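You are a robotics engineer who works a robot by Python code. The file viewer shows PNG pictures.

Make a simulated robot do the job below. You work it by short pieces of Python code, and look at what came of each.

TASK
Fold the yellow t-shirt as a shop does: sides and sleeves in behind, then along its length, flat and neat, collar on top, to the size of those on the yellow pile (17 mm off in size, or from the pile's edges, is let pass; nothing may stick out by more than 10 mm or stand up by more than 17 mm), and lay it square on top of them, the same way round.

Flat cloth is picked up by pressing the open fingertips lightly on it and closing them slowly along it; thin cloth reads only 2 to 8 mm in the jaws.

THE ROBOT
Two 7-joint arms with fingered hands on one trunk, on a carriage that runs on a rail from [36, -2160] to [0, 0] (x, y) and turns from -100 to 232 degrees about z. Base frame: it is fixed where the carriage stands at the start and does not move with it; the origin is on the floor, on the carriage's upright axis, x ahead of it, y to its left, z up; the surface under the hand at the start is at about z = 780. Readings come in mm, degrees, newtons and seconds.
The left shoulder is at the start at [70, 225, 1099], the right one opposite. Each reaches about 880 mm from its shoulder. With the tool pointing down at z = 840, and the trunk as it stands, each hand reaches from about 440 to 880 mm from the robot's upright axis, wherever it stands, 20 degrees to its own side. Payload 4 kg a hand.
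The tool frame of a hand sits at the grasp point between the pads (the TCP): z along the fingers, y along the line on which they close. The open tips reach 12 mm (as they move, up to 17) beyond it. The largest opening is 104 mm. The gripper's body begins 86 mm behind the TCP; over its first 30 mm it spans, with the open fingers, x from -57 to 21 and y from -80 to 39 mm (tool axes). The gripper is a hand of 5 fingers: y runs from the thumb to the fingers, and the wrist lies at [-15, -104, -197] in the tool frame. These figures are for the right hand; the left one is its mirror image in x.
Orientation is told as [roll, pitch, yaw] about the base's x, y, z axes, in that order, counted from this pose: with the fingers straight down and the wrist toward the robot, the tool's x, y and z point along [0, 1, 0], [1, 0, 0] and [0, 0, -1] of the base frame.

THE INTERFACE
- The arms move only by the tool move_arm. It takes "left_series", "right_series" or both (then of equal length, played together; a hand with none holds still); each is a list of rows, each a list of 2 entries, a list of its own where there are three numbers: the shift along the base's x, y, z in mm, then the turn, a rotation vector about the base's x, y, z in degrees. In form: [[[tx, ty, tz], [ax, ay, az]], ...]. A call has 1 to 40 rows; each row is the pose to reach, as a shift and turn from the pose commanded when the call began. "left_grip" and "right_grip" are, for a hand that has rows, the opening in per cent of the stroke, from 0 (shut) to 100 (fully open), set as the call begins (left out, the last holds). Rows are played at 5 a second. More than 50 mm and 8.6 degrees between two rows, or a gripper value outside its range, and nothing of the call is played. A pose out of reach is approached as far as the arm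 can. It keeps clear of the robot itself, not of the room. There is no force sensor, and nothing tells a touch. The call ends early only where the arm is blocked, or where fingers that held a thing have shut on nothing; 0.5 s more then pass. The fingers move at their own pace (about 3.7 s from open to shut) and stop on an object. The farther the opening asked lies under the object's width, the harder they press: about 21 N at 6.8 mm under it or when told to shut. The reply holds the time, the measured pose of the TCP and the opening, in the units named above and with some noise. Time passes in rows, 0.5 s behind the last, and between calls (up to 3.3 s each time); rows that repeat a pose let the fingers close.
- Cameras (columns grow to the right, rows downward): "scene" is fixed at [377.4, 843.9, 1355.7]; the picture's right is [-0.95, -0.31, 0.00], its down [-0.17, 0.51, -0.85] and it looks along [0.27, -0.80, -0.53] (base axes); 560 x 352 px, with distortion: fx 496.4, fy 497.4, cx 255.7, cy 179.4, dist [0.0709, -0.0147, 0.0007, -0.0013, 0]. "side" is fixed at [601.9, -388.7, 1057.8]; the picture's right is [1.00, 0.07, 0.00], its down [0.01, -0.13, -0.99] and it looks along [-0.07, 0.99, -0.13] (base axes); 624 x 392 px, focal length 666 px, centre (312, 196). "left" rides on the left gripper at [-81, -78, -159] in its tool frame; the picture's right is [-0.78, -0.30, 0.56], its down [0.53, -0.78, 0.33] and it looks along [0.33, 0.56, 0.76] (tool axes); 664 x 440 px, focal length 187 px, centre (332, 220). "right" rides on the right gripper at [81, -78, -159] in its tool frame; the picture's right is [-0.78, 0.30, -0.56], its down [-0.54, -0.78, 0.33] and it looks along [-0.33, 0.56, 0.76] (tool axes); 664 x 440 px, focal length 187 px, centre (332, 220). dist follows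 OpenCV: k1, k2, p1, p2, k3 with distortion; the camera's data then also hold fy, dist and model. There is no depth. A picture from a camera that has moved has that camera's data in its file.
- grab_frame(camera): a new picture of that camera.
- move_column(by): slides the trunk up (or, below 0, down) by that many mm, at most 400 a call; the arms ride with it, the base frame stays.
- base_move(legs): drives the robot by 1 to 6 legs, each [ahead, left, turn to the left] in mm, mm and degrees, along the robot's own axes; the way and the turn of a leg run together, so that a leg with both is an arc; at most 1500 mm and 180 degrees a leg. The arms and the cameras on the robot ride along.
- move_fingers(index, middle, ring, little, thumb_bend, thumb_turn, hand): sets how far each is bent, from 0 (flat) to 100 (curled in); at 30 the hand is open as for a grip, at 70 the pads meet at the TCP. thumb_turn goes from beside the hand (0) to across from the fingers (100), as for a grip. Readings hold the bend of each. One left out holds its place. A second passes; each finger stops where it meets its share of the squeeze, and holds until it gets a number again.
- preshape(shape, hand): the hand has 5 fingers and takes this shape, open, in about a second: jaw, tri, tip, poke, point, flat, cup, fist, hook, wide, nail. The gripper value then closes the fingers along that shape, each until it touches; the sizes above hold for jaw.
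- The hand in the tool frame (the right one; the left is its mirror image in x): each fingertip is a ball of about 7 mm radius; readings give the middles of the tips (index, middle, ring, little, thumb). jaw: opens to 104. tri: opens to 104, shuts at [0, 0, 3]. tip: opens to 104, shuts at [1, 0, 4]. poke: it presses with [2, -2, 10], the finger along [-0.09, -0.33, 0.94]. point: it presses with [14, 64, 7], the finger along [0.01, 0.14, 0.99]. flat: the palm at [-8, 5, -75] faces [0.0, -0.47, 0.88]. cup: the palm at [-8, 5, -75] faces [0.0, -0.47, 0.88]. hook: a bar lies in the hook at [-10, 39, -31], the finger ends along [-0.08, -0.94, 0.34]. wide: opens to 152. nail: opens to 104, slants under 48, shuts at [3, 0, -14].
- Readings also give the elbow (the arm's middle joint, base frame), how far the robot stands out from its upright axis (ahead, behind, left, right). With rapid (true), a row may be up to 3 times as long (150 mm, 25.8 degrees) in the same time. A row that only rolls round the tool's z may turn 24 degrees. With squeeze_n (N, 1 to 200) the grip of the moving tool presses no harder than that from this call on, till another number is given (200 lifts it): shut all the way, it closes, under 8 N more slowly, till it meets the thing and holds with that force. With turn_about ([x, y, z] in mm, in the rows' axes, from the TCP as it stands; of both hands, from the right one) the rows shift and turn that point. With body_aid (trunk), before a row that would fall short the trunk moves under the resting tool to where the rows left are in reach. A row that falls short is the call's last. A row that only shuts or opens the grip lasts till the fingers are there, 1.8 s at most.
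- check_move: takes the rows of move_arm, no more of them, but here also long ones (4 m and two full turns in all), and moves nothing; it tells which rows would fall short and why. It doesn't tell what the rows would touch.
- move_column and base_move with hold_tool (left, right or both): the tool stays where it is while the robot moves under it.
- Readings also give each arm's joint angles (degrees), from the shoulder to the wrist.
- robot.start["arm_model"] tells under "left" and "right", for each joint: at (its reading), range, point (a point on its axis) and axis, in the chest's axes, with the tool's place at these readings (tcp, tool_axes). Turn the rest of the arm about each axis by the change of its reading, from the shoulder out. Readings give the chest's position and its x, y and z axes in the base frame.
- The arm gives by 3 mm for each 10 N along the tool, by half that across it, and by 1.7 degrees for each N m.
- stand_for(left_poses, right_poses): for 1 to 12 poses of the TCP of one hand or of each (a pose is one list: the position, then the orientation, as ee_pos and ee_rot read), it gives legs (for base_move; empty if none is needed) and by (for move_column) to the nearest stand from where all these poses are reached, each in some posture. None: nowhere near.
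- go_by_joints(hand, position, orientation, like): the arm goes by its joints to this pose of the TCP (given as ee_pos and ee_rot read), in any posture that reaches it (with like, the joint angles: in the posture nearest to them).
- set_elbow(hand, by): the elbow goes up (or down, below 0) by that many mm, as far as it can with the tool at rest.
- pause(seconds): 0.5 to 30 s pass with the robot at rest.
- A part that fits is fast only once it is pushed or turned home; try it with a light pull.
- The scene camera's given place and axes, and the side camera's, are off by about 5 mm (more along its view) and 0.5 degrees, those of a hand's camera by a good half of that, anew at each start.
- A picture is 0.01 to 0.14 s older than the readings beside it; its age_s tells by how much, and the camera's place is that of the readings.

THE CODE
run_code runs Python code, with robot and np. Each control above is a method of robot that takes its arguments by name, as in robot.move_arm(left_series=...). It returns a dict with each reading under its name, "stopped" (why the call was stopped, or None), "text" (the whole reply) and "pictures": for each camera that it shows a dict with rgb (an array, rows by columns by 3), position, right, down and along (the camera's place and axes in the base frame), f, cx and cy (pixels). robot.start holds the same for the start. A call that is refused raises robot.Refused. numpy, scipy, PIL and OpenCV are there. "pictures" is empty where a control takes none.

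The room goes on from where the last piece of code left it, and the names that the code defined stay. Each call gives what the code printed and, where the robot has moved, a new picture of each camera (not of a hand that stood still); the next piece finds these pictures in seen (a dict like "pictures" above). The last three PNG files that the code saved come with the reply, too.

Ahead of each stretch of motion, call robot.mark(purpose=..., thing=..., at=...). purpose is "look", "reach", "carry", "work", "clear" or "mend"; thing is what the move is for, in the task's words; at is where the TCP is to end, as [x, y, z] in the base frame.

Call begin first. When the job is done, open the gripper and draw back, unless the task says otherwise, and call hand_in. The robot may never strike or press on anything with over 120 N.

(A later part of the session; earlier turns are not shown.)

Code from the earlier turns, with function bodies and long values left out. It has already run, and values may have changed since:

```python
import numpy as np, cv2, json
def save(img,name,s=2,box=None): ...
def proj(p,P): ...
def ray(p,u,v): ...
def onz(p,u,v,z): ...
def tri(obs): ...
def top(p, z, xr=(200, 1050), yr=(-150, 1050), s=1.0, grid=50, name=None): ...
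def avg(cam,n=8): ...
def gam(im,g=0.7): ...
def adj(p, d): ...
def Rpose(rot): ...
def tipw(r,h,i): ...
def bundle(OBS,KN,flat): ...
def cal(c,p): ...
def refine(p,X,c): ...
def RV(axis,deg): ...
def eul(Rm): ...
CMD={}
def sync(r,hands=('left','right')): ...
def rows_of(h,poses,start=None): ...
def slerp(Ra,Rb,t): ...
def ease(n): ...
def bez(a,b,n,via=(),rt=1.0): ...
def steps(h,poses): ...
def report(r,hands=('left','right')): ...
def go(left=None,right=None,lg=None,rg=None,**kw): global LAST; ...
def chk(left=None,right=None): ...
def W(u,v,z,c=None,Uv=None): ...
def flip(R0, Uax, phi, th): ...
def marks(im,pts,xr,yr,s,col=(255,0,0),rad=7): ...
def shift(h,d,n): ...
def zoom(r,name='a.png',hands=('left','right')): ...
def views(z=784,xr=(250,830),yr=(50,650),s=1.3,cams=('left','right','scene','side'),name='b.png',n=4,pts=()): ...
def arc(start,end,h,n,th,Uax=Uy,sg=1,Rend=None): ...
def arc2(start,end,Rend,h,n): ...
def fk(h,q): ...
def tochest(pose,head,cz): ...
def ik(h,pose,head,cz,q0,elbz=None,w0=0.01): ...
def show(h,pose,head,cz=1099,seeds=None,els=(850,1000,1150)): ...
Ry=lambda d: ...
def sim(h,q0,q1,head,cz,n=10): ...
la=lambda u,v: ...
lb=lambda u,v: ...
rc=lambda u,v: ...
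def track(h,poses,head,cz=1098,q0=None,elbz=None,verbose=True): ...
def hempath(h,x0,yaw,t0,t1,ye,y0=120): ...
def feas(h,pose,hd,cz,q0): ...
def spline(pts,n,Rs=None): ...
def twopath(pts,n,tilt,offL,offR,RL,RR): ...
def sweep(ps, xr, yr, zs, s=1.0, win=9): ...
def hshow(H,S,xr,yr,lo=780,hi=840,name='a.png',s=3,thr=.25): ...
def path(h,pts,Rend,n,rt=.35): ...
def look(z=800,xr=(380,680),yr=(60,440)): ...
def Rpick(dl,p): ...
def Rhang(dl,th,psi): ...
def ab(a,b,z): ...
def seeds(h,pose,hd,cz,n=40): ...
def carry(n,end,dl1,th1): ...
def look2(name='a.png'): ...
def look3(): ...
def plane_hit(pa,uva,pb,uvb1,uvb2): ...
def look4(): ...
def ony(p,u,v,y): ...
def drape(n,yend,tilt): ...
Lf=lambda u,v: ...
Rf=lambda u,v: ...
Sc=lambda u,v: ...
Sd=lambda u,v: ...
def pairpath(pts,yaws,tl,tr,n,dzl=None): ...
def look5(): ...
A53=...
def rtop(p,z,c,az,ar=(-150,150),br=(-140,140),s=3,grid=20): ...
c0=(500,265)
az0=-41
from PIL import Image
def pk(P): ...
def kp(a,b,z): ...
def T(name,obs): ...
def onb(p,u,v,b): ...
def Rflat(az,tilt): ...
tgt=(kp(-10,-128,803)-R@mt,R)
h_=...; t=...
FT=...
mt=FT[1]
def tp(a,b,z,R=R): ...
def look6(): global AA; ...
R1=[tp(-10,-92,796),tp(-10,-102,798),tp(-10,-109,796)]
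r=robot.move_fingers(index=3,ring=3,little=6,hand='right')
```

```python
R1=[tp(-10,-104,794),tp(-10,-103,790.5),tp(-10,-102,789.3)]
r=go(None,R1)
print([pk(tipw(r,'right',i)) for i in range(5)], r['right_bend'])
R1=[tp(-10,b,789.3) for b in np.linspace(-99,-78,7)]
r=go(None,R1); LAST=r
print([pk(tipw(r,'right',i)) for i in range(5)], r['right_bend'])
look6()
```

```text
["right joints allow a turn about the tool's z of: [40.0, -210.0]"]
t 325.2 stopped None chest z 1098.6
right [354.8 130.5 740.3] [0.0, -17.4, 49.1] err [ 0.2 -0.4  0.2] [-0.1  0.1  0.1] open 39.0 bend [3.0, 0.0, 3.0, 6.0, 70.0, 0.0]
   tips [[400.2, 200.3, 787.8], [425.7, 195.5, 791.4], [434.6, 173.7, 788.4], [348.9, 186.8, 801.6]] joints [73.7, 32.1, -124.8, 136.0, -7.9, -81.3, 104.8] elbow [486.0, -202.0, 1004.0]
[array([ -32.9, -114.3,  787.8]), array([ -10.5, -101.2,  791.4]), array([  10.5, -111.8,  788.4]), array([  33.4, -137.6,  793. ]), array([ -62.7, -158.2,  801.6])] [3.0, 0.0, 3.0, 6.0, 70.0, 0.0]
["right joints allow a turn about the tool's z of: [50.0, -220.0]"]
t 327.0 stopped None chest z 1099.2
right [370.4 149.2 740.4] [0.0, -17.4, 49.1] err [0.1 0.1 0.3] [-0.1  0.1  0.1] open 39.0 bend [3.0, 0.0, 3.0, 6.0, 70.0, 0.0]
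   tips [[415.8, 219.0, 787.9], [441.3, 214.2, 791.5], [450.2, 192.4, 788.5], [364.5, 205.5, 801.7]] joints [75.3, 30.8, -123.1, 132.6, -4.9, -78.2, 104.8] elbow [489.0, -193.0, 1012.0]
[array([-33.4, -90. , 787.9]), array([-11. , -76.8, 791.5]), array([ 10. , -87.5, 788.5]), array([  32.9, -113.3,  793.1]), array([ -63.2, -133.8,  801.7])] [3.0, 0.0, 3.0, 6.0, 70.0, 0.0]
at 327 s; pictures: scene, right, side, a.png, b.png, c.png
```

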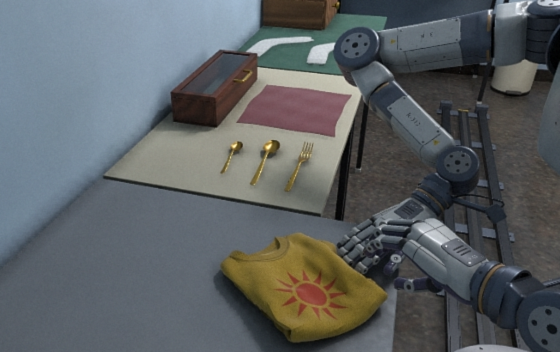

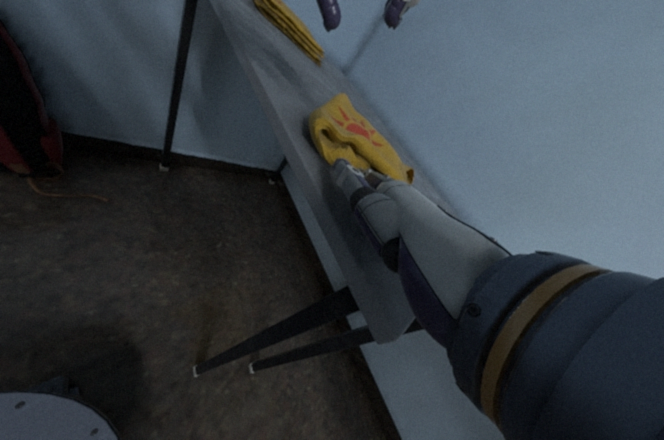

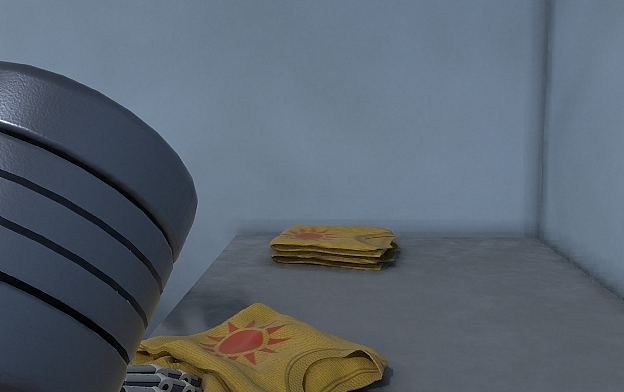

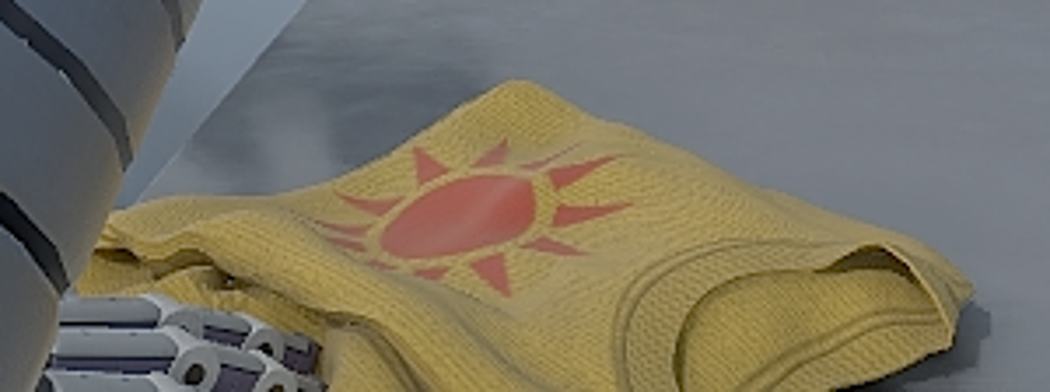

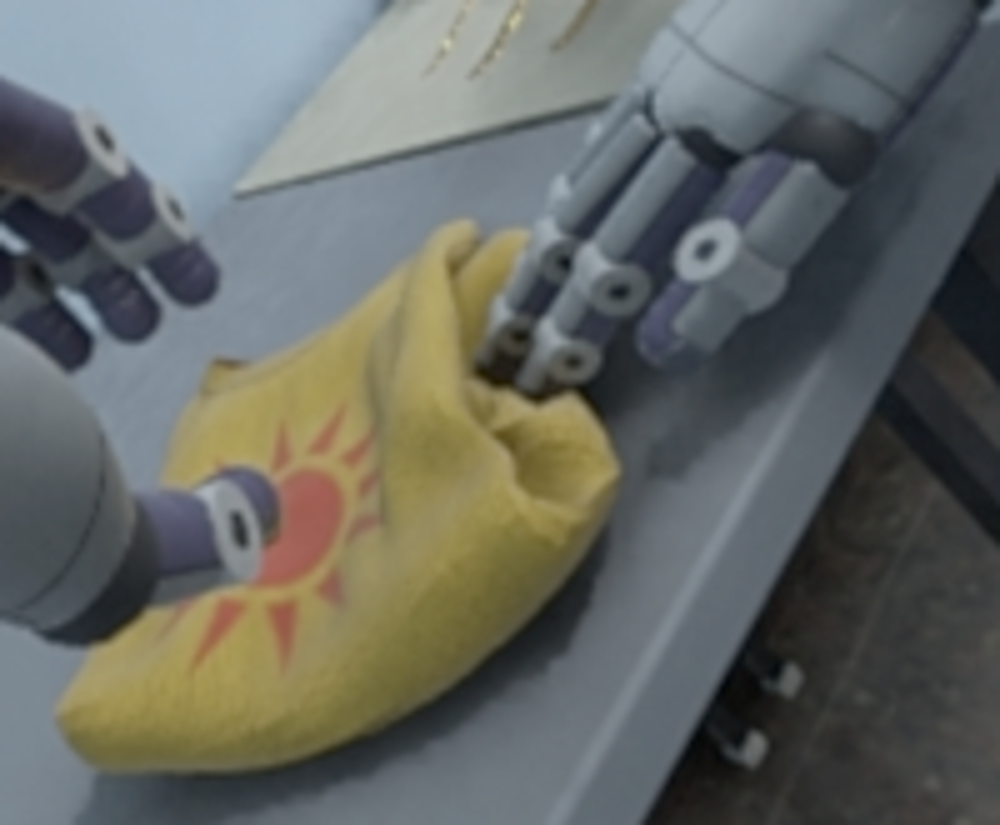

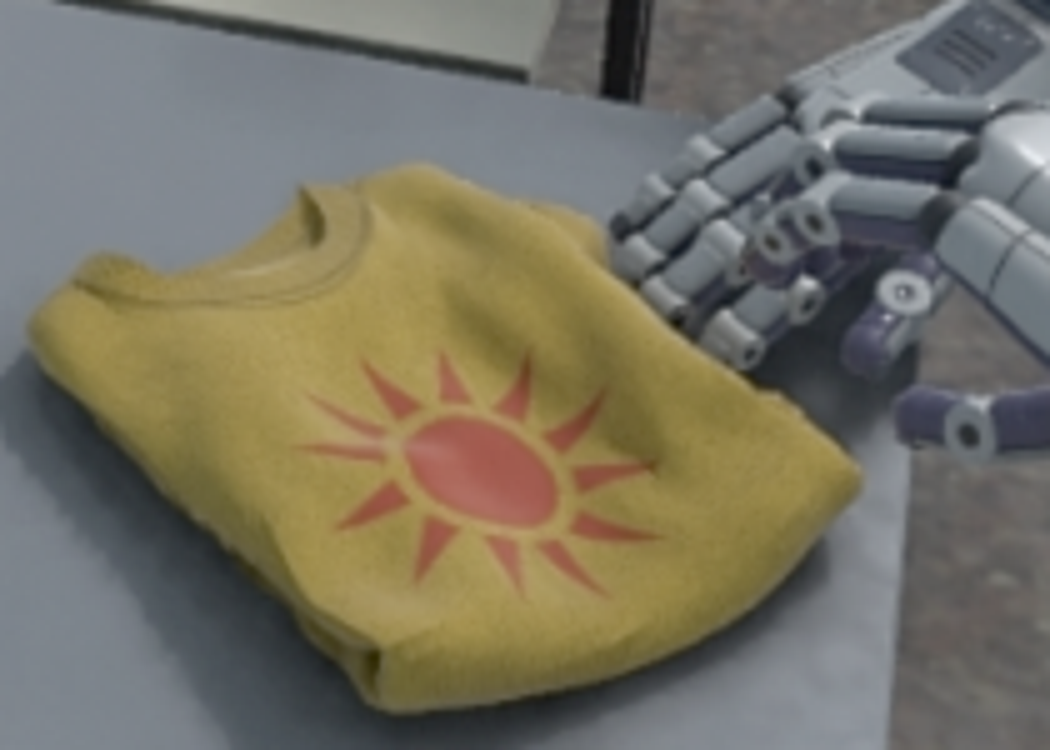

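```python
R1=[tp(-10,-79,794),tp(-10,-84,800),tp(-5,-95,806),tp(10,-105,810),tp(30,-110,809),tp(44,-110,805)]
r=go(None,R1); LAST=r
print([pk(tipw(r,'right',i)) for i in range(5)], r['right_bend'])
look6()
Image.fromarray(np.concatenate([rtop(A53['scene'],790,c0,az0,s=2.5),rtop(AA['scene'],790,c0,az0,s=2.5)],1)).save('c.png')
```

```text
["right joints allow a turn about the tool's z of: [50.0, -70.0]"]
t 328.7 stopped None chest z 1099.0
right [389.5  89.8 756. ] [0.0, -17.3, 49.2] err [-0.6  0.3  0.2] [-0.2  0.1  0.2] open 39.0 bend [3.0, 0.0, 3.0, 6.0, 70.0, 0.0]
   tips [[434.8, 159.7, 803.4], [460.3, 155.0, 807.0], [469.3, 133.2, 803.9], [383.6, 146.1, 817.2]] joints [76.8, 45.6, -125.1, 139.6, -9.6, -71.6, 100.8] elbow [477.0, -278.0, 1031.0]
[array([  19.9, -122.2,  803.4]), array([  42.2, -109. ,  807. ]), array([  63.2, -119.6,  803.9]), array([  86.1, -145.4,  808.6]), array([  -9.9, -166.1,  817.2])] [3.0, 0.0, 3.0, 6.0, 70.0, 0.0]
at 329 s; pictures: scene, right, side, a.png, b.png, c.png
```

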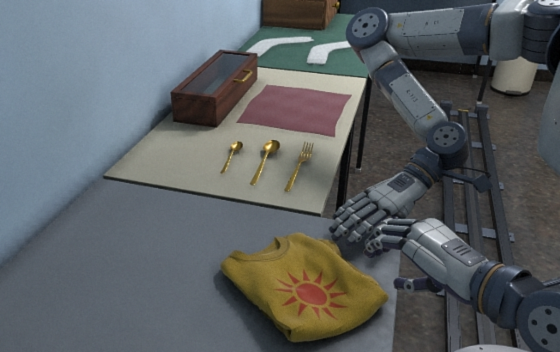

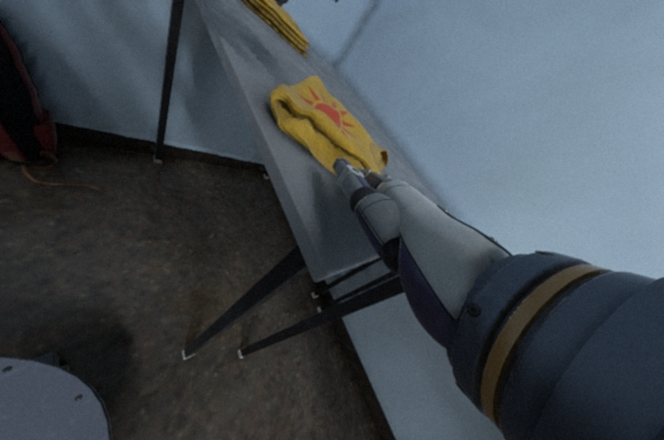

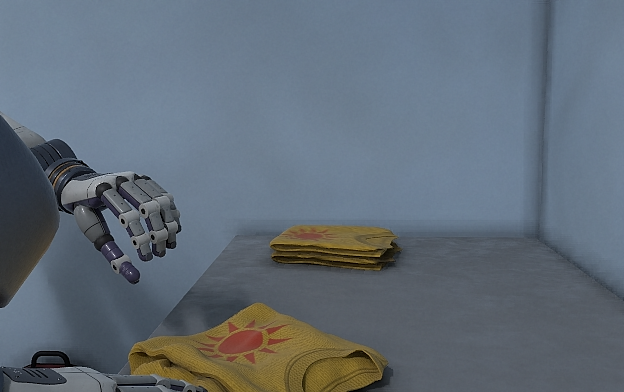

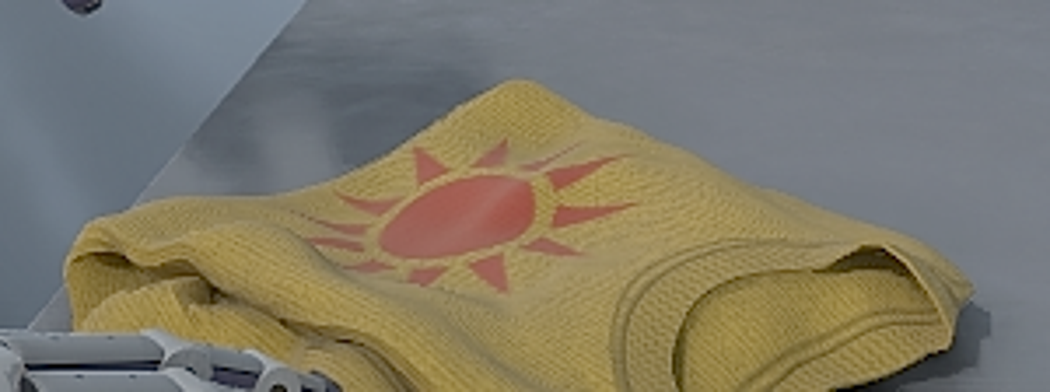

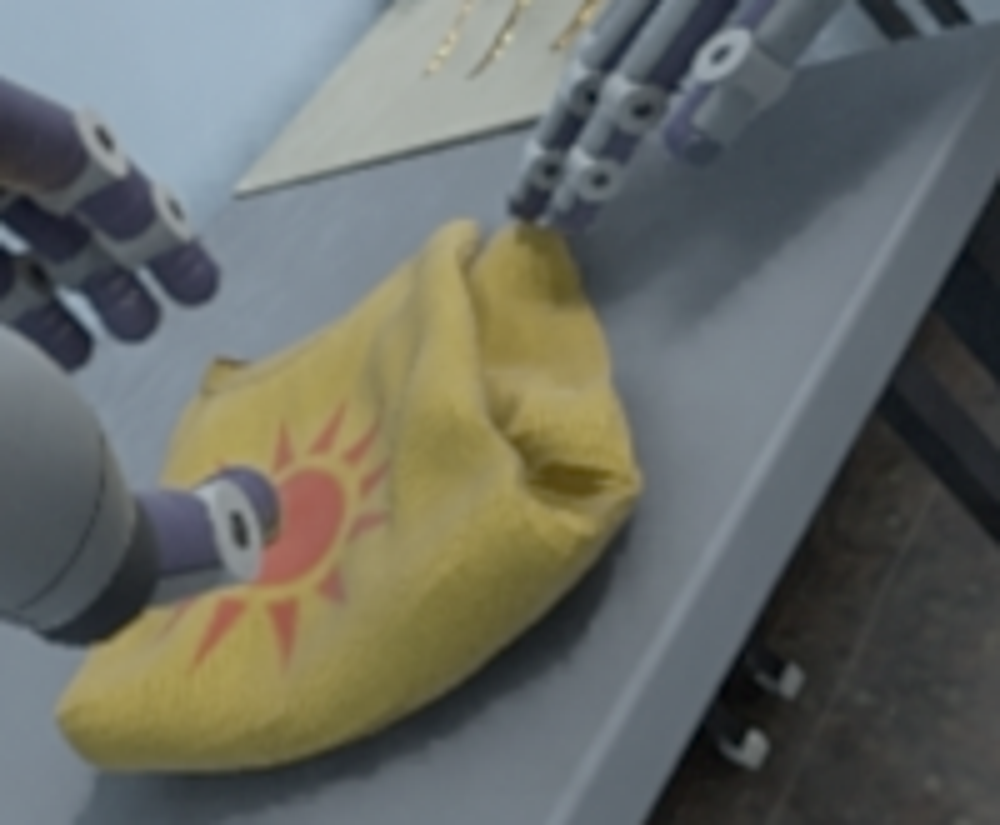

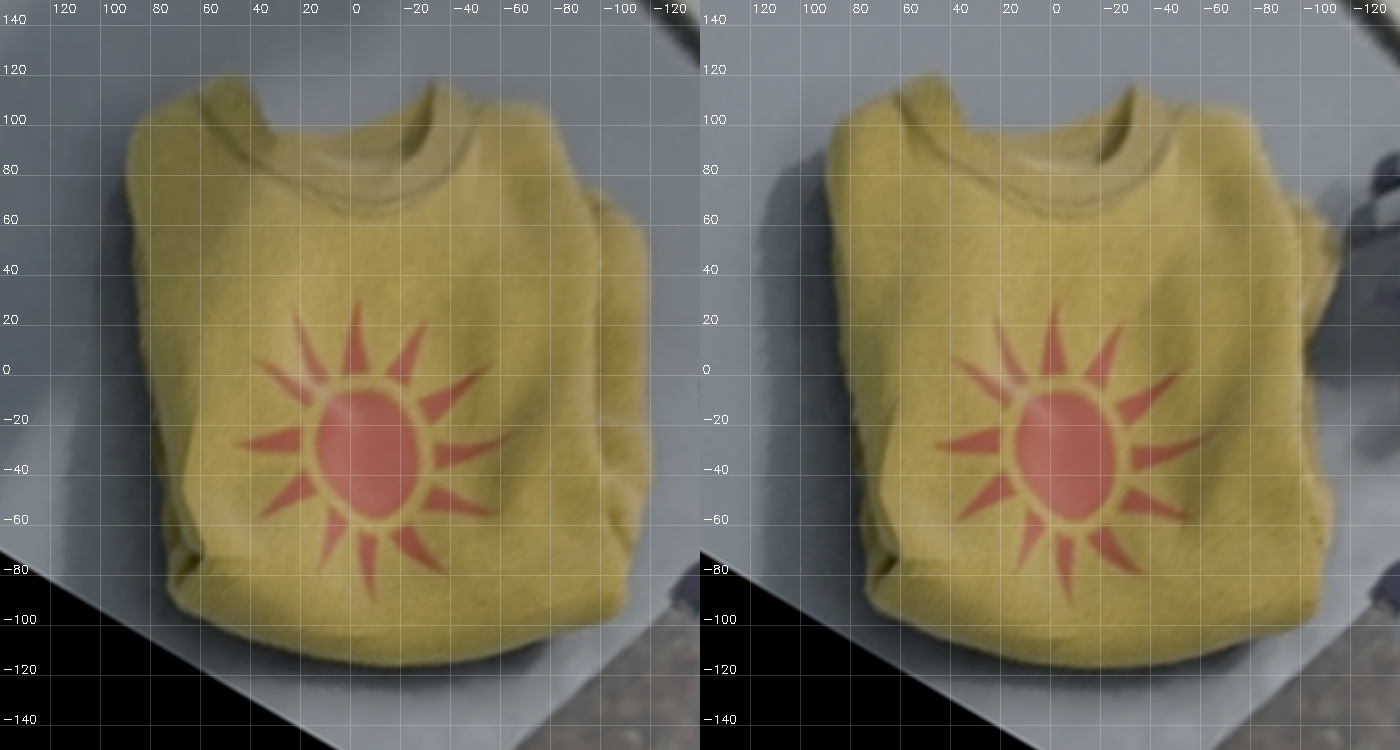

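```python
R1=[tp(46,-100,798),tp(46,-94,792),tp(46,-92,789.3)]+[tp(46,b,789.3) for b in np.linspace(-89,-66,7)]
r=go(None,R1)
print([pk(tipw(r,'right',i)) for i in range(5)], r['right_bend'])
R1=[tp(46,-67,794),tp(46,-74,798),tp(44,-88,802),tp(30,-104,808),tp(5,-114,812),tp(-22,-116,813),tp(-42,-116,812)]
r=go(None,R1); LAST=r
look6()
Image.fromarray(np.concatenate([rtop(A53['scene'],790,c0,az0,s=2.5),rtop(AA['scene'],790,c0,az0,s=2.5)],1)).save('c.png')
```

```text
["right joints allow a turn about the tool's z of: [90.0, -330.0]"]
t 331.0 stopped None chest z 1098.5
right [420.4 121.  740.6] [0.0, -17.4, 49.1] err [-0.1 -0.4  0.5] [-0.1  0.1  0.1] open 39.0 bend [3.0, 0.0, 3.0, 6.0, 70.0, 0.0]
   tips [[465.8, 190.8, 788.1], [491.3, 186.0, 791.7], [500.2, 164.2, 788.7], [414.5, 177.3, 801.9]] joints [77.4, 41.8, -122.7, 131.3, -6.1, -66.4, 101.4] elbow [483.0, -256.0, 1030.0]
[array([ 22.9, -78.5, 788.1]), array([ 45.2, -65.3, 791.7]), array([ 66.2, -75.9, 788.7]), array([  89.1, -101.8,  793.3]), array([  -7. , -122.3,  801.9])] [3.0, 0.0, 3.0, 6.0, 70.0, 0.0]
["right joints allow a turn about the tool's z of: [30.0, -190.0]"]
t 332.8 stopped None chest z 1099.2
right [320.5 141.7 762.8] [-0.1, -17.4, 49.1] err [-0.7  0.3  0. ] [-0.1 -0.   0.1] open 39.0 bend [3.0, 0.0, 3.0, 6.0, 70.0, 0.0]
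   tips [[365.8, 211.5, 810.3], [391.4, 206.8, 813.9], [400.2, 184.9, 810.9], [314.5, 198.0, 824.0]] joints [69.9, 27.2, -119.6, 139.6, -5.3, -90.5, 101.4] elbow [480.0, -175.0, 983.0]
at 333 s; pictures: scene, right, side, a.png, b.png, c.png
```

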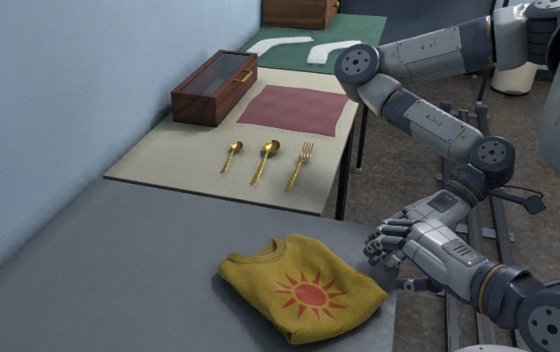

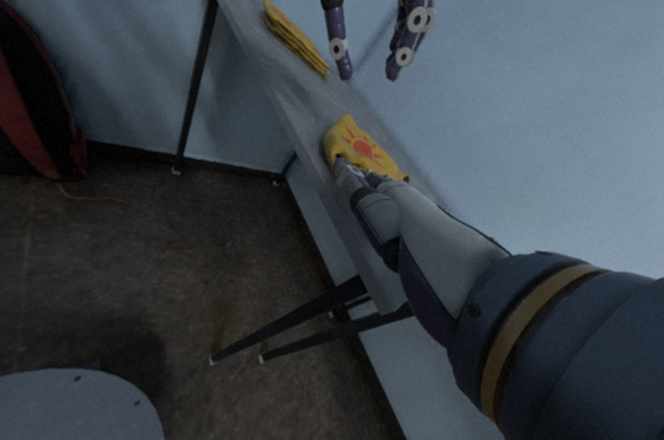

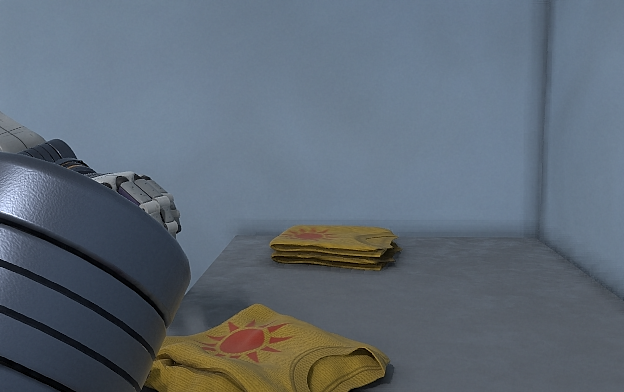

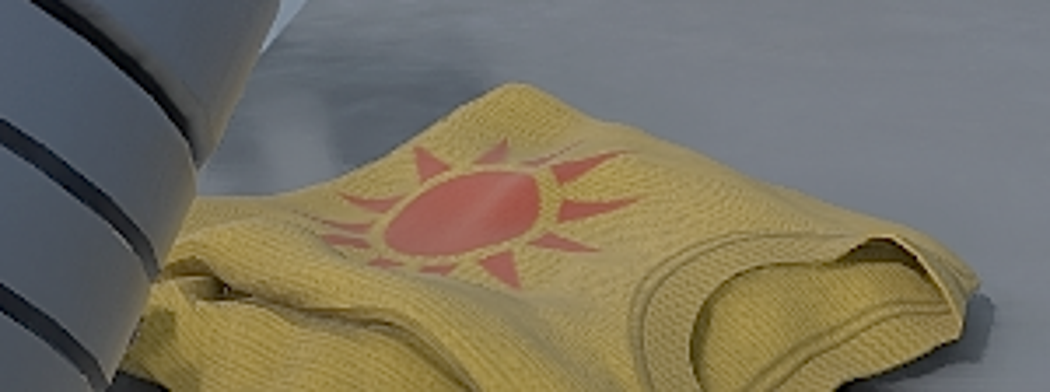

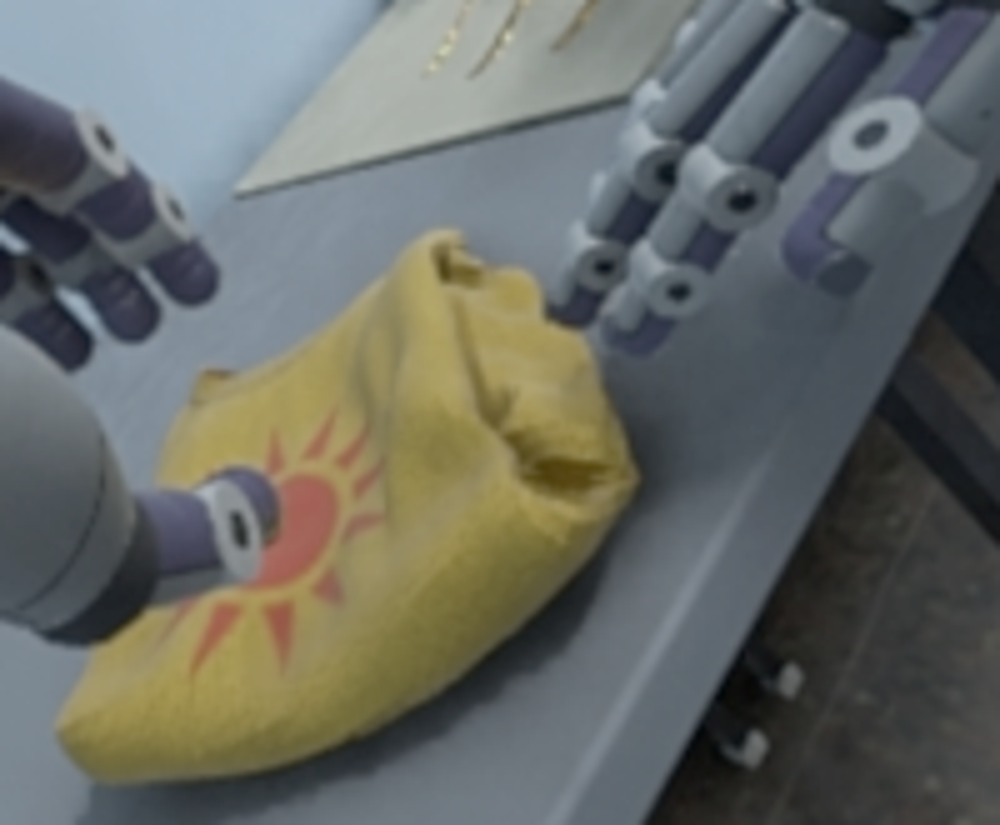

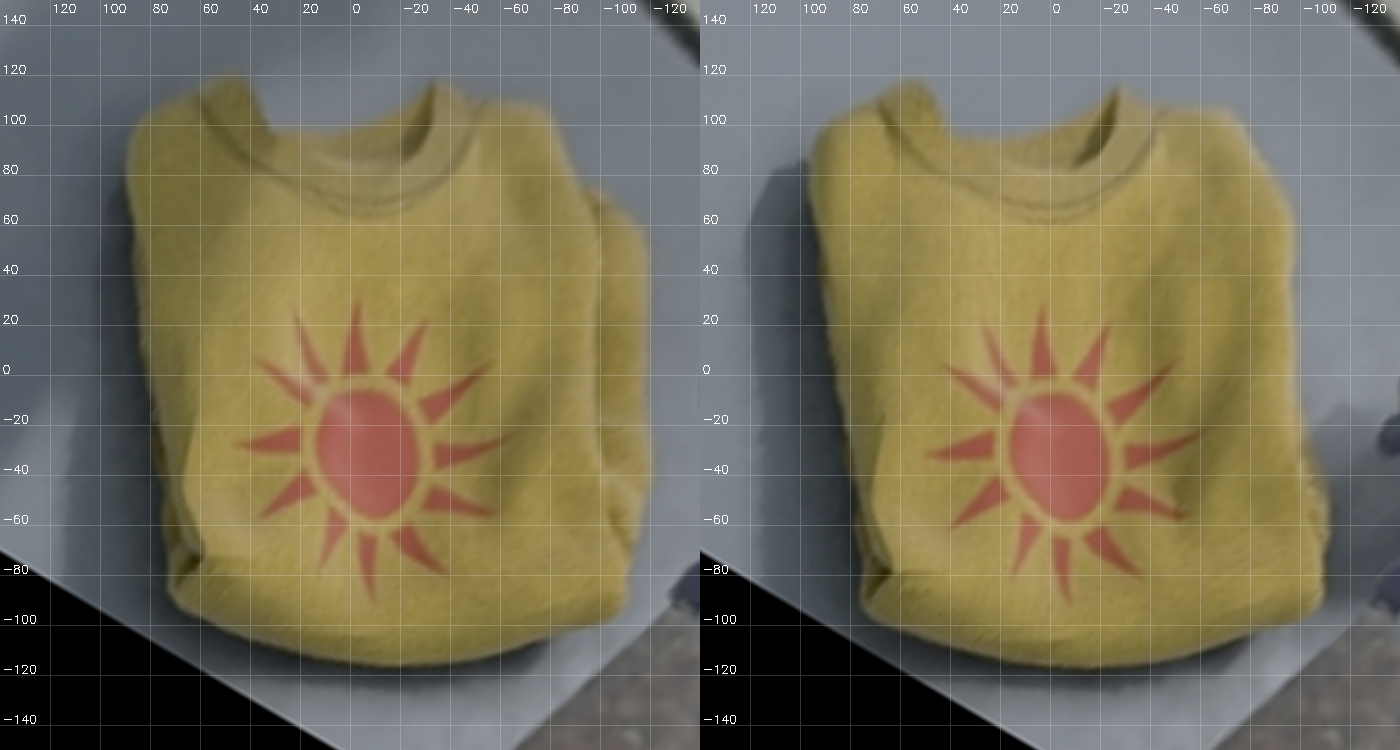

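```python
R1=[tp(-38,-104,805),tp(-36,-95,796),tp(-36,-91,790.5),tp(-36,-90,789.3)]+[tp(-36,b,789.3) for b in np.linspace(-87,-70,6)]
r=go(None,R1); LAST=r
print([pk(tipw(r,'right',i)) for i in range(5)], r['right_bend'])
look6()
Image.fromarray(np.concatenate([rtop(A53['scene'],790,c0,az0,s=2.5),rtop(AA['scene'],790,c0,az0,s=2.5)],1)).save('c.png')
```

```text
["right joints allow a turn about the tool's z of: [70.0, -200.0]"]
t 335.1 stopped None chest z 1098.5
right [356.1 171.8 740.3] [0.0, -17.4, 49.1] err [ 0.1 -0.4  0.2] [-0.1  0.1  0.1] open 39.0 bend [3.0, 0.0, 3.0, 6.0, 70.0, 0.0]
   tips [[401.5, 241.6, 787.8], [427.0, 236.8, 791.4], [435.9, 215.0, 788.4], [350.2, 228.1, 801.6]] joints [70.9, 27.2, -118.0, 130.7, -3.3, -81.1, 101.3] elbow [482.0, -174.0, 988.0]
[array([-59. , -82.3, 787.8]), array([-36.6, -69.1, 791.4]), array([-15.6, -79.8, 788.4]), array([   7.2, -105.6,  793. ]), array([ -88.8, -126.2,  801.6])] [3.0, 0.0, 3.0, 6.0, 70.0, 0.0]
at 335 s; pictures: scene, right, side, a.png, b.png, c.png
```

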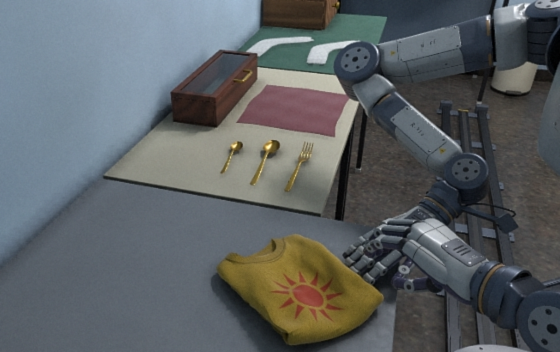

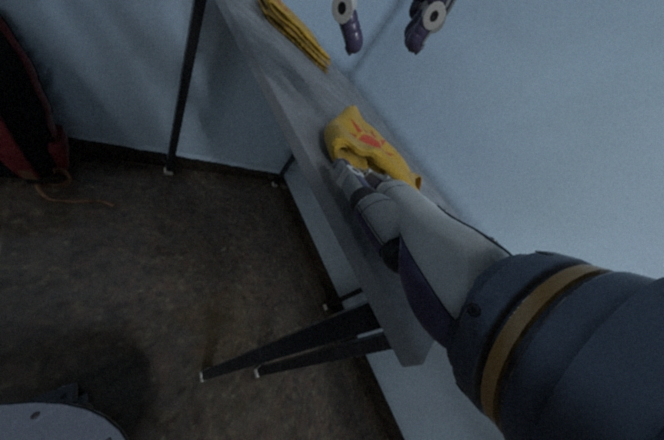

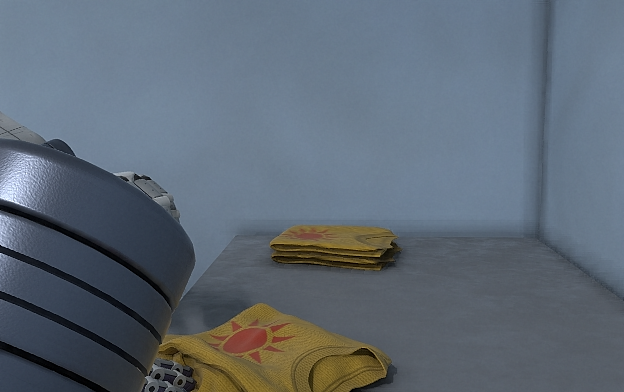

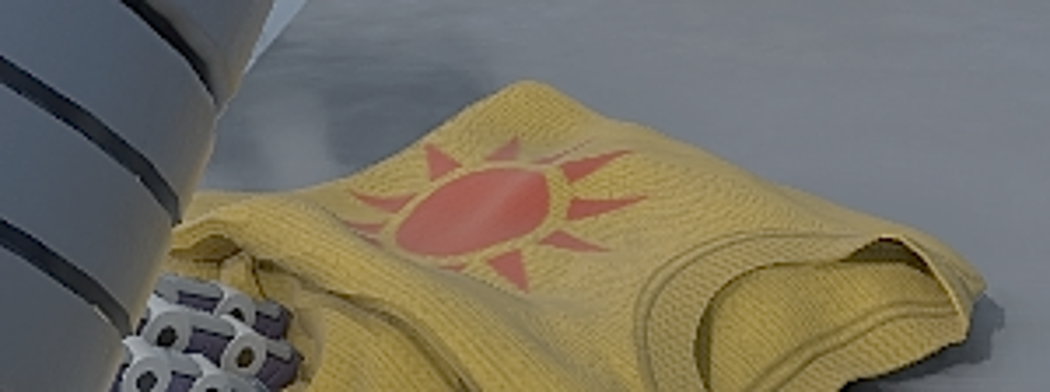

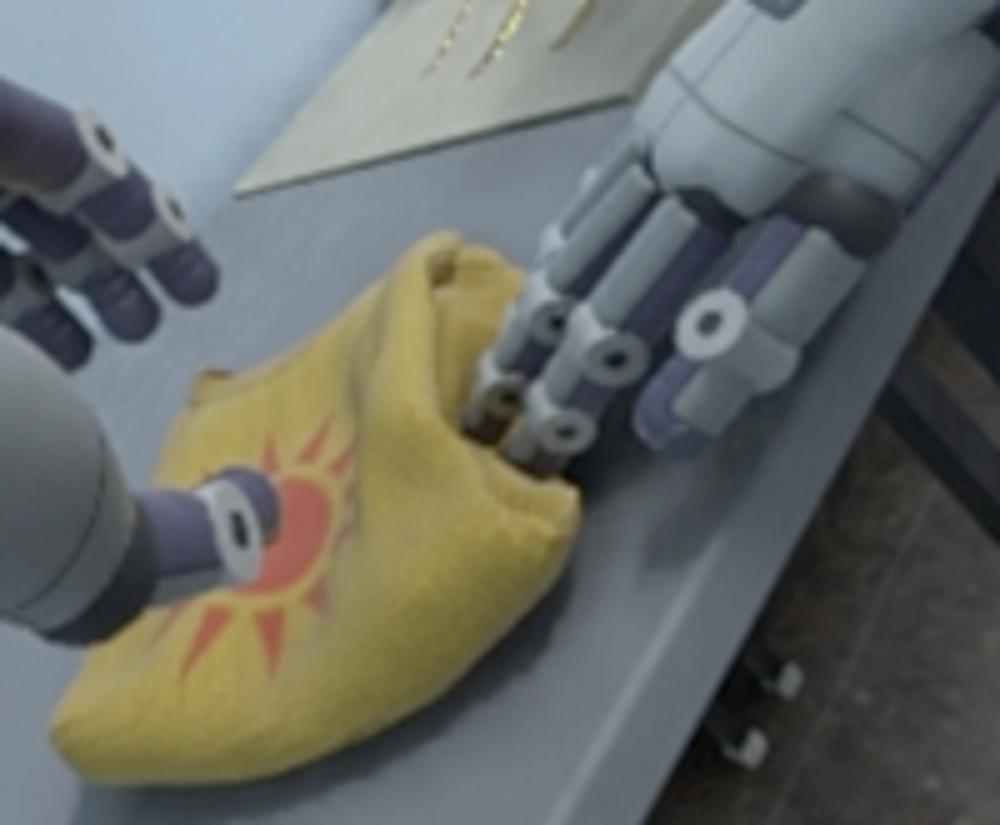

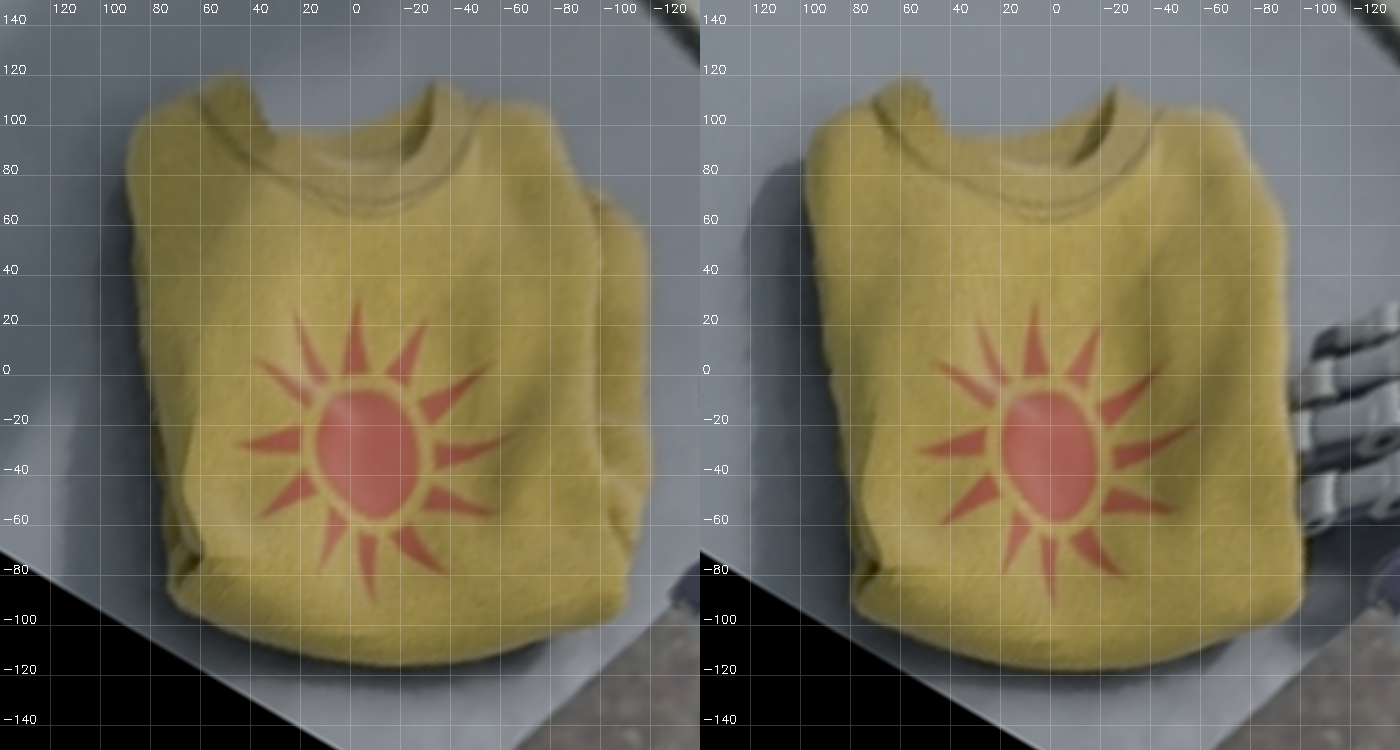

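```python
Rp=Rflat(-35,0)
Lp=(kp(-2,-48,800),Rp)
Rview=(np.array([500.,105,930]),Rpose([0,0,20]))
R1=[tp(-36,-71,794),tp(-36,-78,799),tp(-34,-92,806)]
R2=bez(R1[-1],Rview,12,via=[np.array([410.,95,790])])
t=chk(None,R1+R2)['text']
for p_,R_ in (R1+R2)[::2]: print(pk(p_+R_@mt))
L2=[CMD['left']]*5+bez(CMD['left'],Lp,10)
t2=chk(L2,R1+R2)['text']
```

```text
every row is in reach
right fingertips at the last pose, as now bent (base frame): [[583.0, 147.0, 951.0], [603.0, 131.0, 950.0], [600.0, 107.0, 951.0], [586.0, 79.0, 963.0], [538.0, 163.0, 977.0]]
[-36. -71. 794.]
[-34. -92. 806.]
[ -6.7 -90.4 812. ]
[ 31.7 -85.5 826.2]
[ 73.9 -75.9 850.7]
[113.5 -62.1 884.1]
[145.5 -46.9 920. ]
[166.2 -34.6 948.5]
every row is in reach
left fingertips at the last pose, as now bent (base frame): [[483.0, 211.0, 808.0], [493.0, 225.0, 808.0], [501.0, 240.0, 812.0], [506.0, 254.0, 823.0], [449.0, 242.0, 785.0]]
right fingertips at the last pose, as now bent (base frame): [[583.0, 147.0, 951.0], [603.0, 131.0, 950.0], [600.0, 107.0, 951.0], [586.0, 79.0, 963.0], [538.0, 163.0, 977.0]]
at 335 s; pictures: scene, side
```

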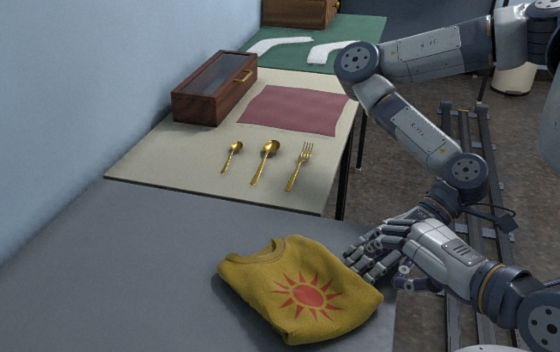

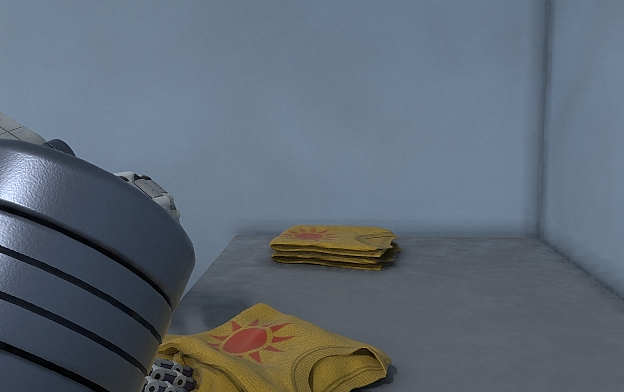

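```python
R1=[tp(-36,-71,794),tp(-36,-78,799),tp(-33,-93,806),tp(-22,-106,816)]
R2=bez(R1[-1],Rview,12,via=[np.array([420.,90,820])])
t=chk(None,R1+R2)['text']
for p_,R_ in (R1+R2)[::2]: print(pk(p_+R_@mt))
if 'every row is in reach' in t:
    r=go(None,R1+R2)
    r=robot.preshape(shape='flat',hand='left'); LAST=r
    look6()
    Image.fromarray(np.concatenate([rtop(AA['right'],797,c0,az0,s=2.5),rtop(AA['scene'],790,c0,az0,s=2.5)],1)).save('c.png')
```

```text
every row is in reach
right fingertips at the last pose, as now bent (base frame): [[583.0, 147.0, 951.0], [603.0, 131.0, 950.0], [600.0, 107.0, 951.0], [586.0, 79.0, 963.0], [538.0, 163.0, 977.0]]
[-36. -71. 794.]
[-33. -93. 806.]
[ -10.4 -103.8  820.1]
[ 22.7 -96.5 833.9]
[ 62.3 -85.  855.1]
[101.5 -70.3 882.5]
[134.7 -54.1 912.4]
[158.6 -39.8 938.9]
["right joints allow a turn about the tool's z of: [120.0, -240.0]"]
t 338.9 stopped None chest z 1099.3
right [499.6 104.6 930.1] [0.1, 0.1, 20.0] err [-0.4 -0.4  0.1] [ 0.1  0.1 -0. ] open 39.0 bend [3.0, 0.0, 3.0, 6.0, 70.0, 0.0]
   tips [[583.0, 147.1, 950.7], [603.5, 130.7, 950.1], [600.2, 107.1, 950.4], [537.5, 162.2, 977.0]] joints [98.3, 42.7, -93.7, 125.8, 59.2, -87.3, 89.9] elbow [489.0, -255.0, 1136.0]
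at 340 s; pictures: scene, right, left, side, a.png, b.png, c.png
```

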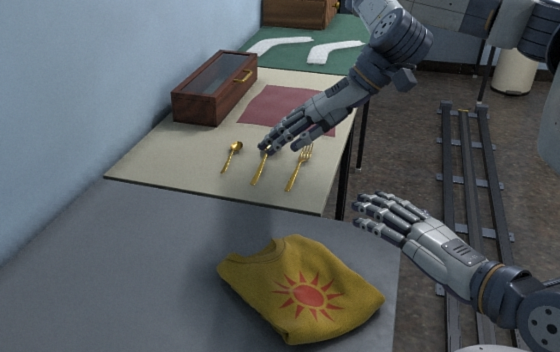

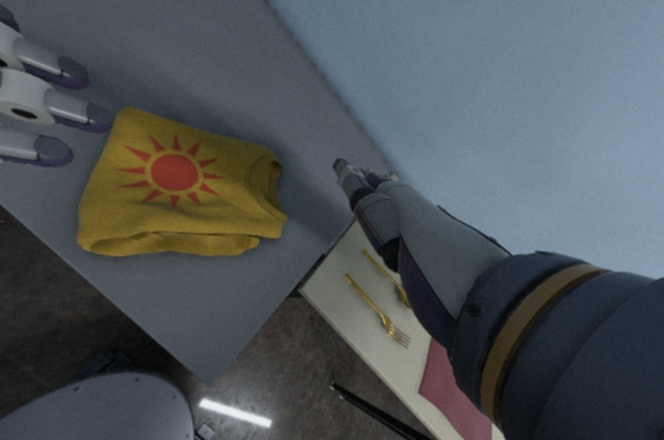

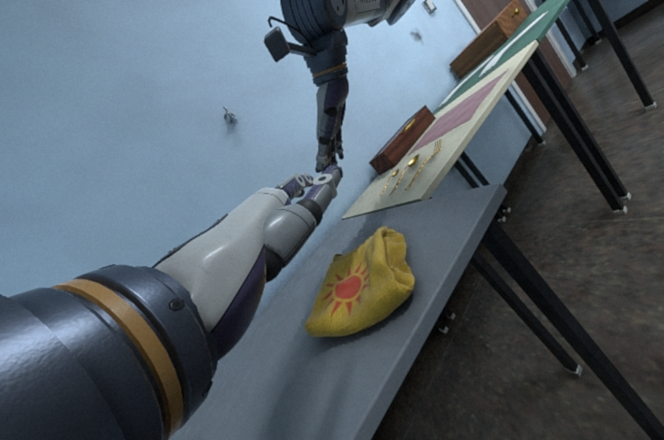

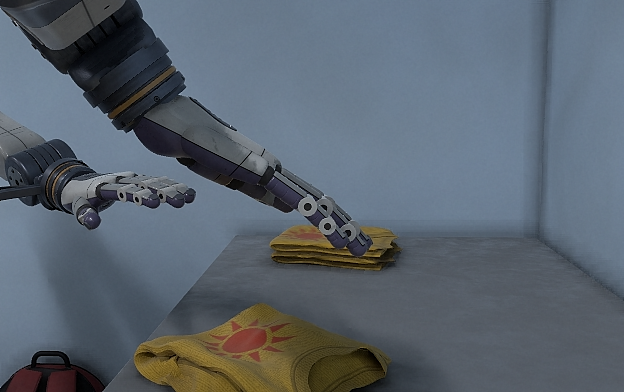

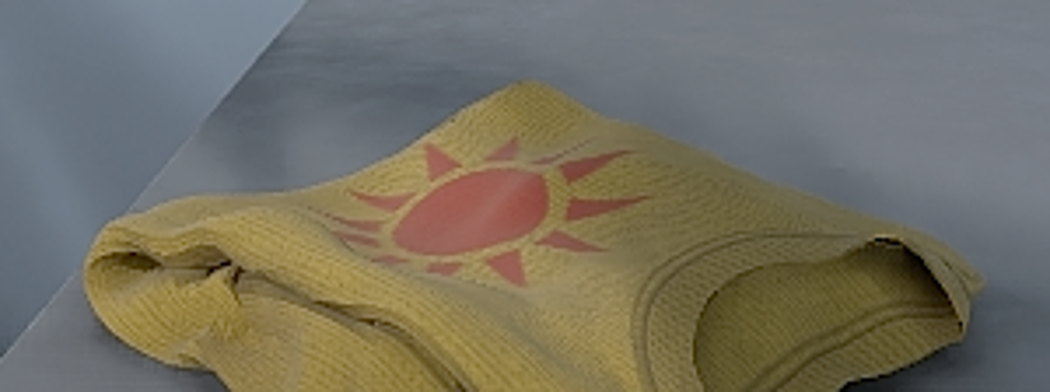

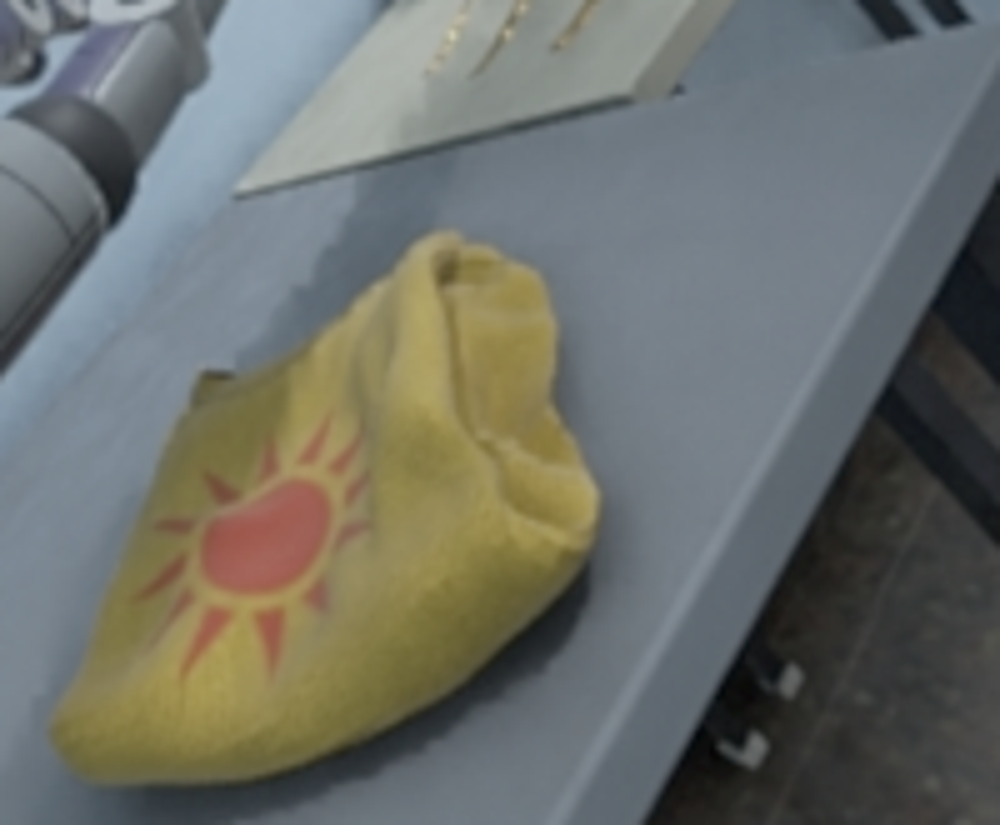

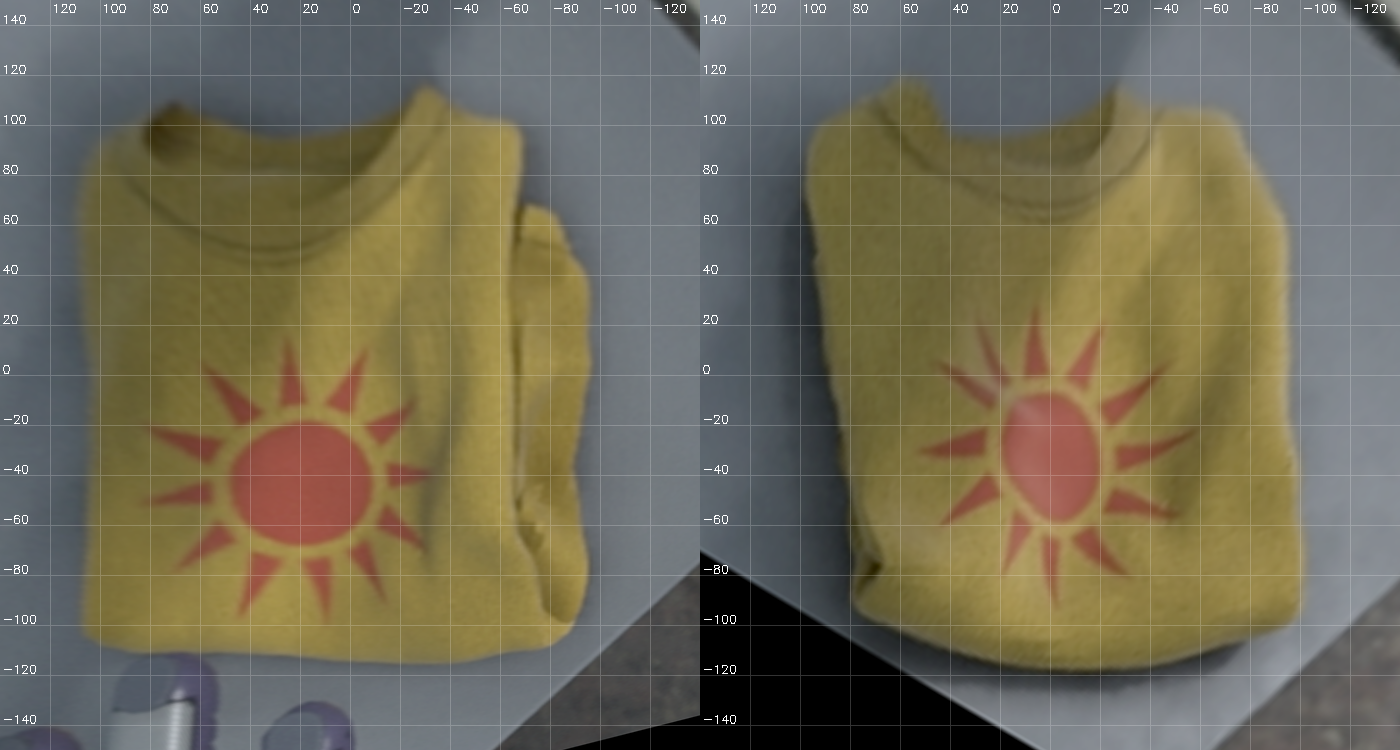

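```python
Rp=Rflat(-38,0)
def lp(a,b,z,R=None): return (kp(a,b,z),Rp if R is None else R)
L1=bez(CMD['left'],lp(-2,-45,772),10,via=[kp(-20,-45,830)])+[lp(-2,-45,z) for z in (764,757,751,746,742,738,735,733)]
t=chk(L1,None)['text']
robot.mark(purpose='work',thing='yellow t-shirt',at=list(np.round(L1[-1][0])))
r=go(L1,None); LAST=r
print([pk(tipw(r,'left',i)) for i in range(5)], r['left_bend'])
def look7(c=None,az=None):
    global AA
    c=c0 if c is None else c; az=az0 if az is None else az
    AA={k:avg(k,8) for k in ('left','right','scene','side')}
    save(gam(AA['side']['rgb']),'a.png',s=3.5,box=(110,280,410,392))
    Image.fromarray(np.concatenate([rtop(AA['right'],797,c,az,s=2.5),rtop(AA['scene'],790,c,az,s=2.5)],1)).save('c.png')
look7()
```

```text
every row is in reach
left fingertips at the last pose, as now bent (base frame): [[519.0, 179.0, 796.0], [540.0, 191.0, 791.0], [545.0, 213.0, 795.0], [540.0, 245.0, 795.0], [460.0, 180.0, 798.0]]
["left joints allow a turn about the tool's z of: [0.0, 0.0]"]
t 343.9 stopped None chest z 1098.9
left [469.  232.4 733.7] [0.2, -28.5, -38.1] err [0.  0.  0.7] [ 0.1 -0.1 -0. ] open 0.0 bend [0.0, 0.0, 0.0, 0.0, 32.0, 0.0]
   tips [[519.5, 178.3, 800.0], [542.4, 189.2, 801.6], [548.2, 212.9, 801.3], [465.1, 182.7, 802.1]] joints [63.3, 42.2, -97.4, 99.9, 63.0, -3.9, 1.6] elbow [87.0, 528.0, 977.0]
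[array([ 71.6, -52.6, 800. ]), array([ 81.7, -29.5, 801.6]), array([ 70.6,  -7.7, 801.3]), array([ 44.5,  12.2, 803.3]), array([ 27.7, -85. , 802.1])] [0.0, 0.0, 0.0, 0.0, 32.0, 0.0]
at 344 s; pictures: scene, left, side, a.png, c.png
```

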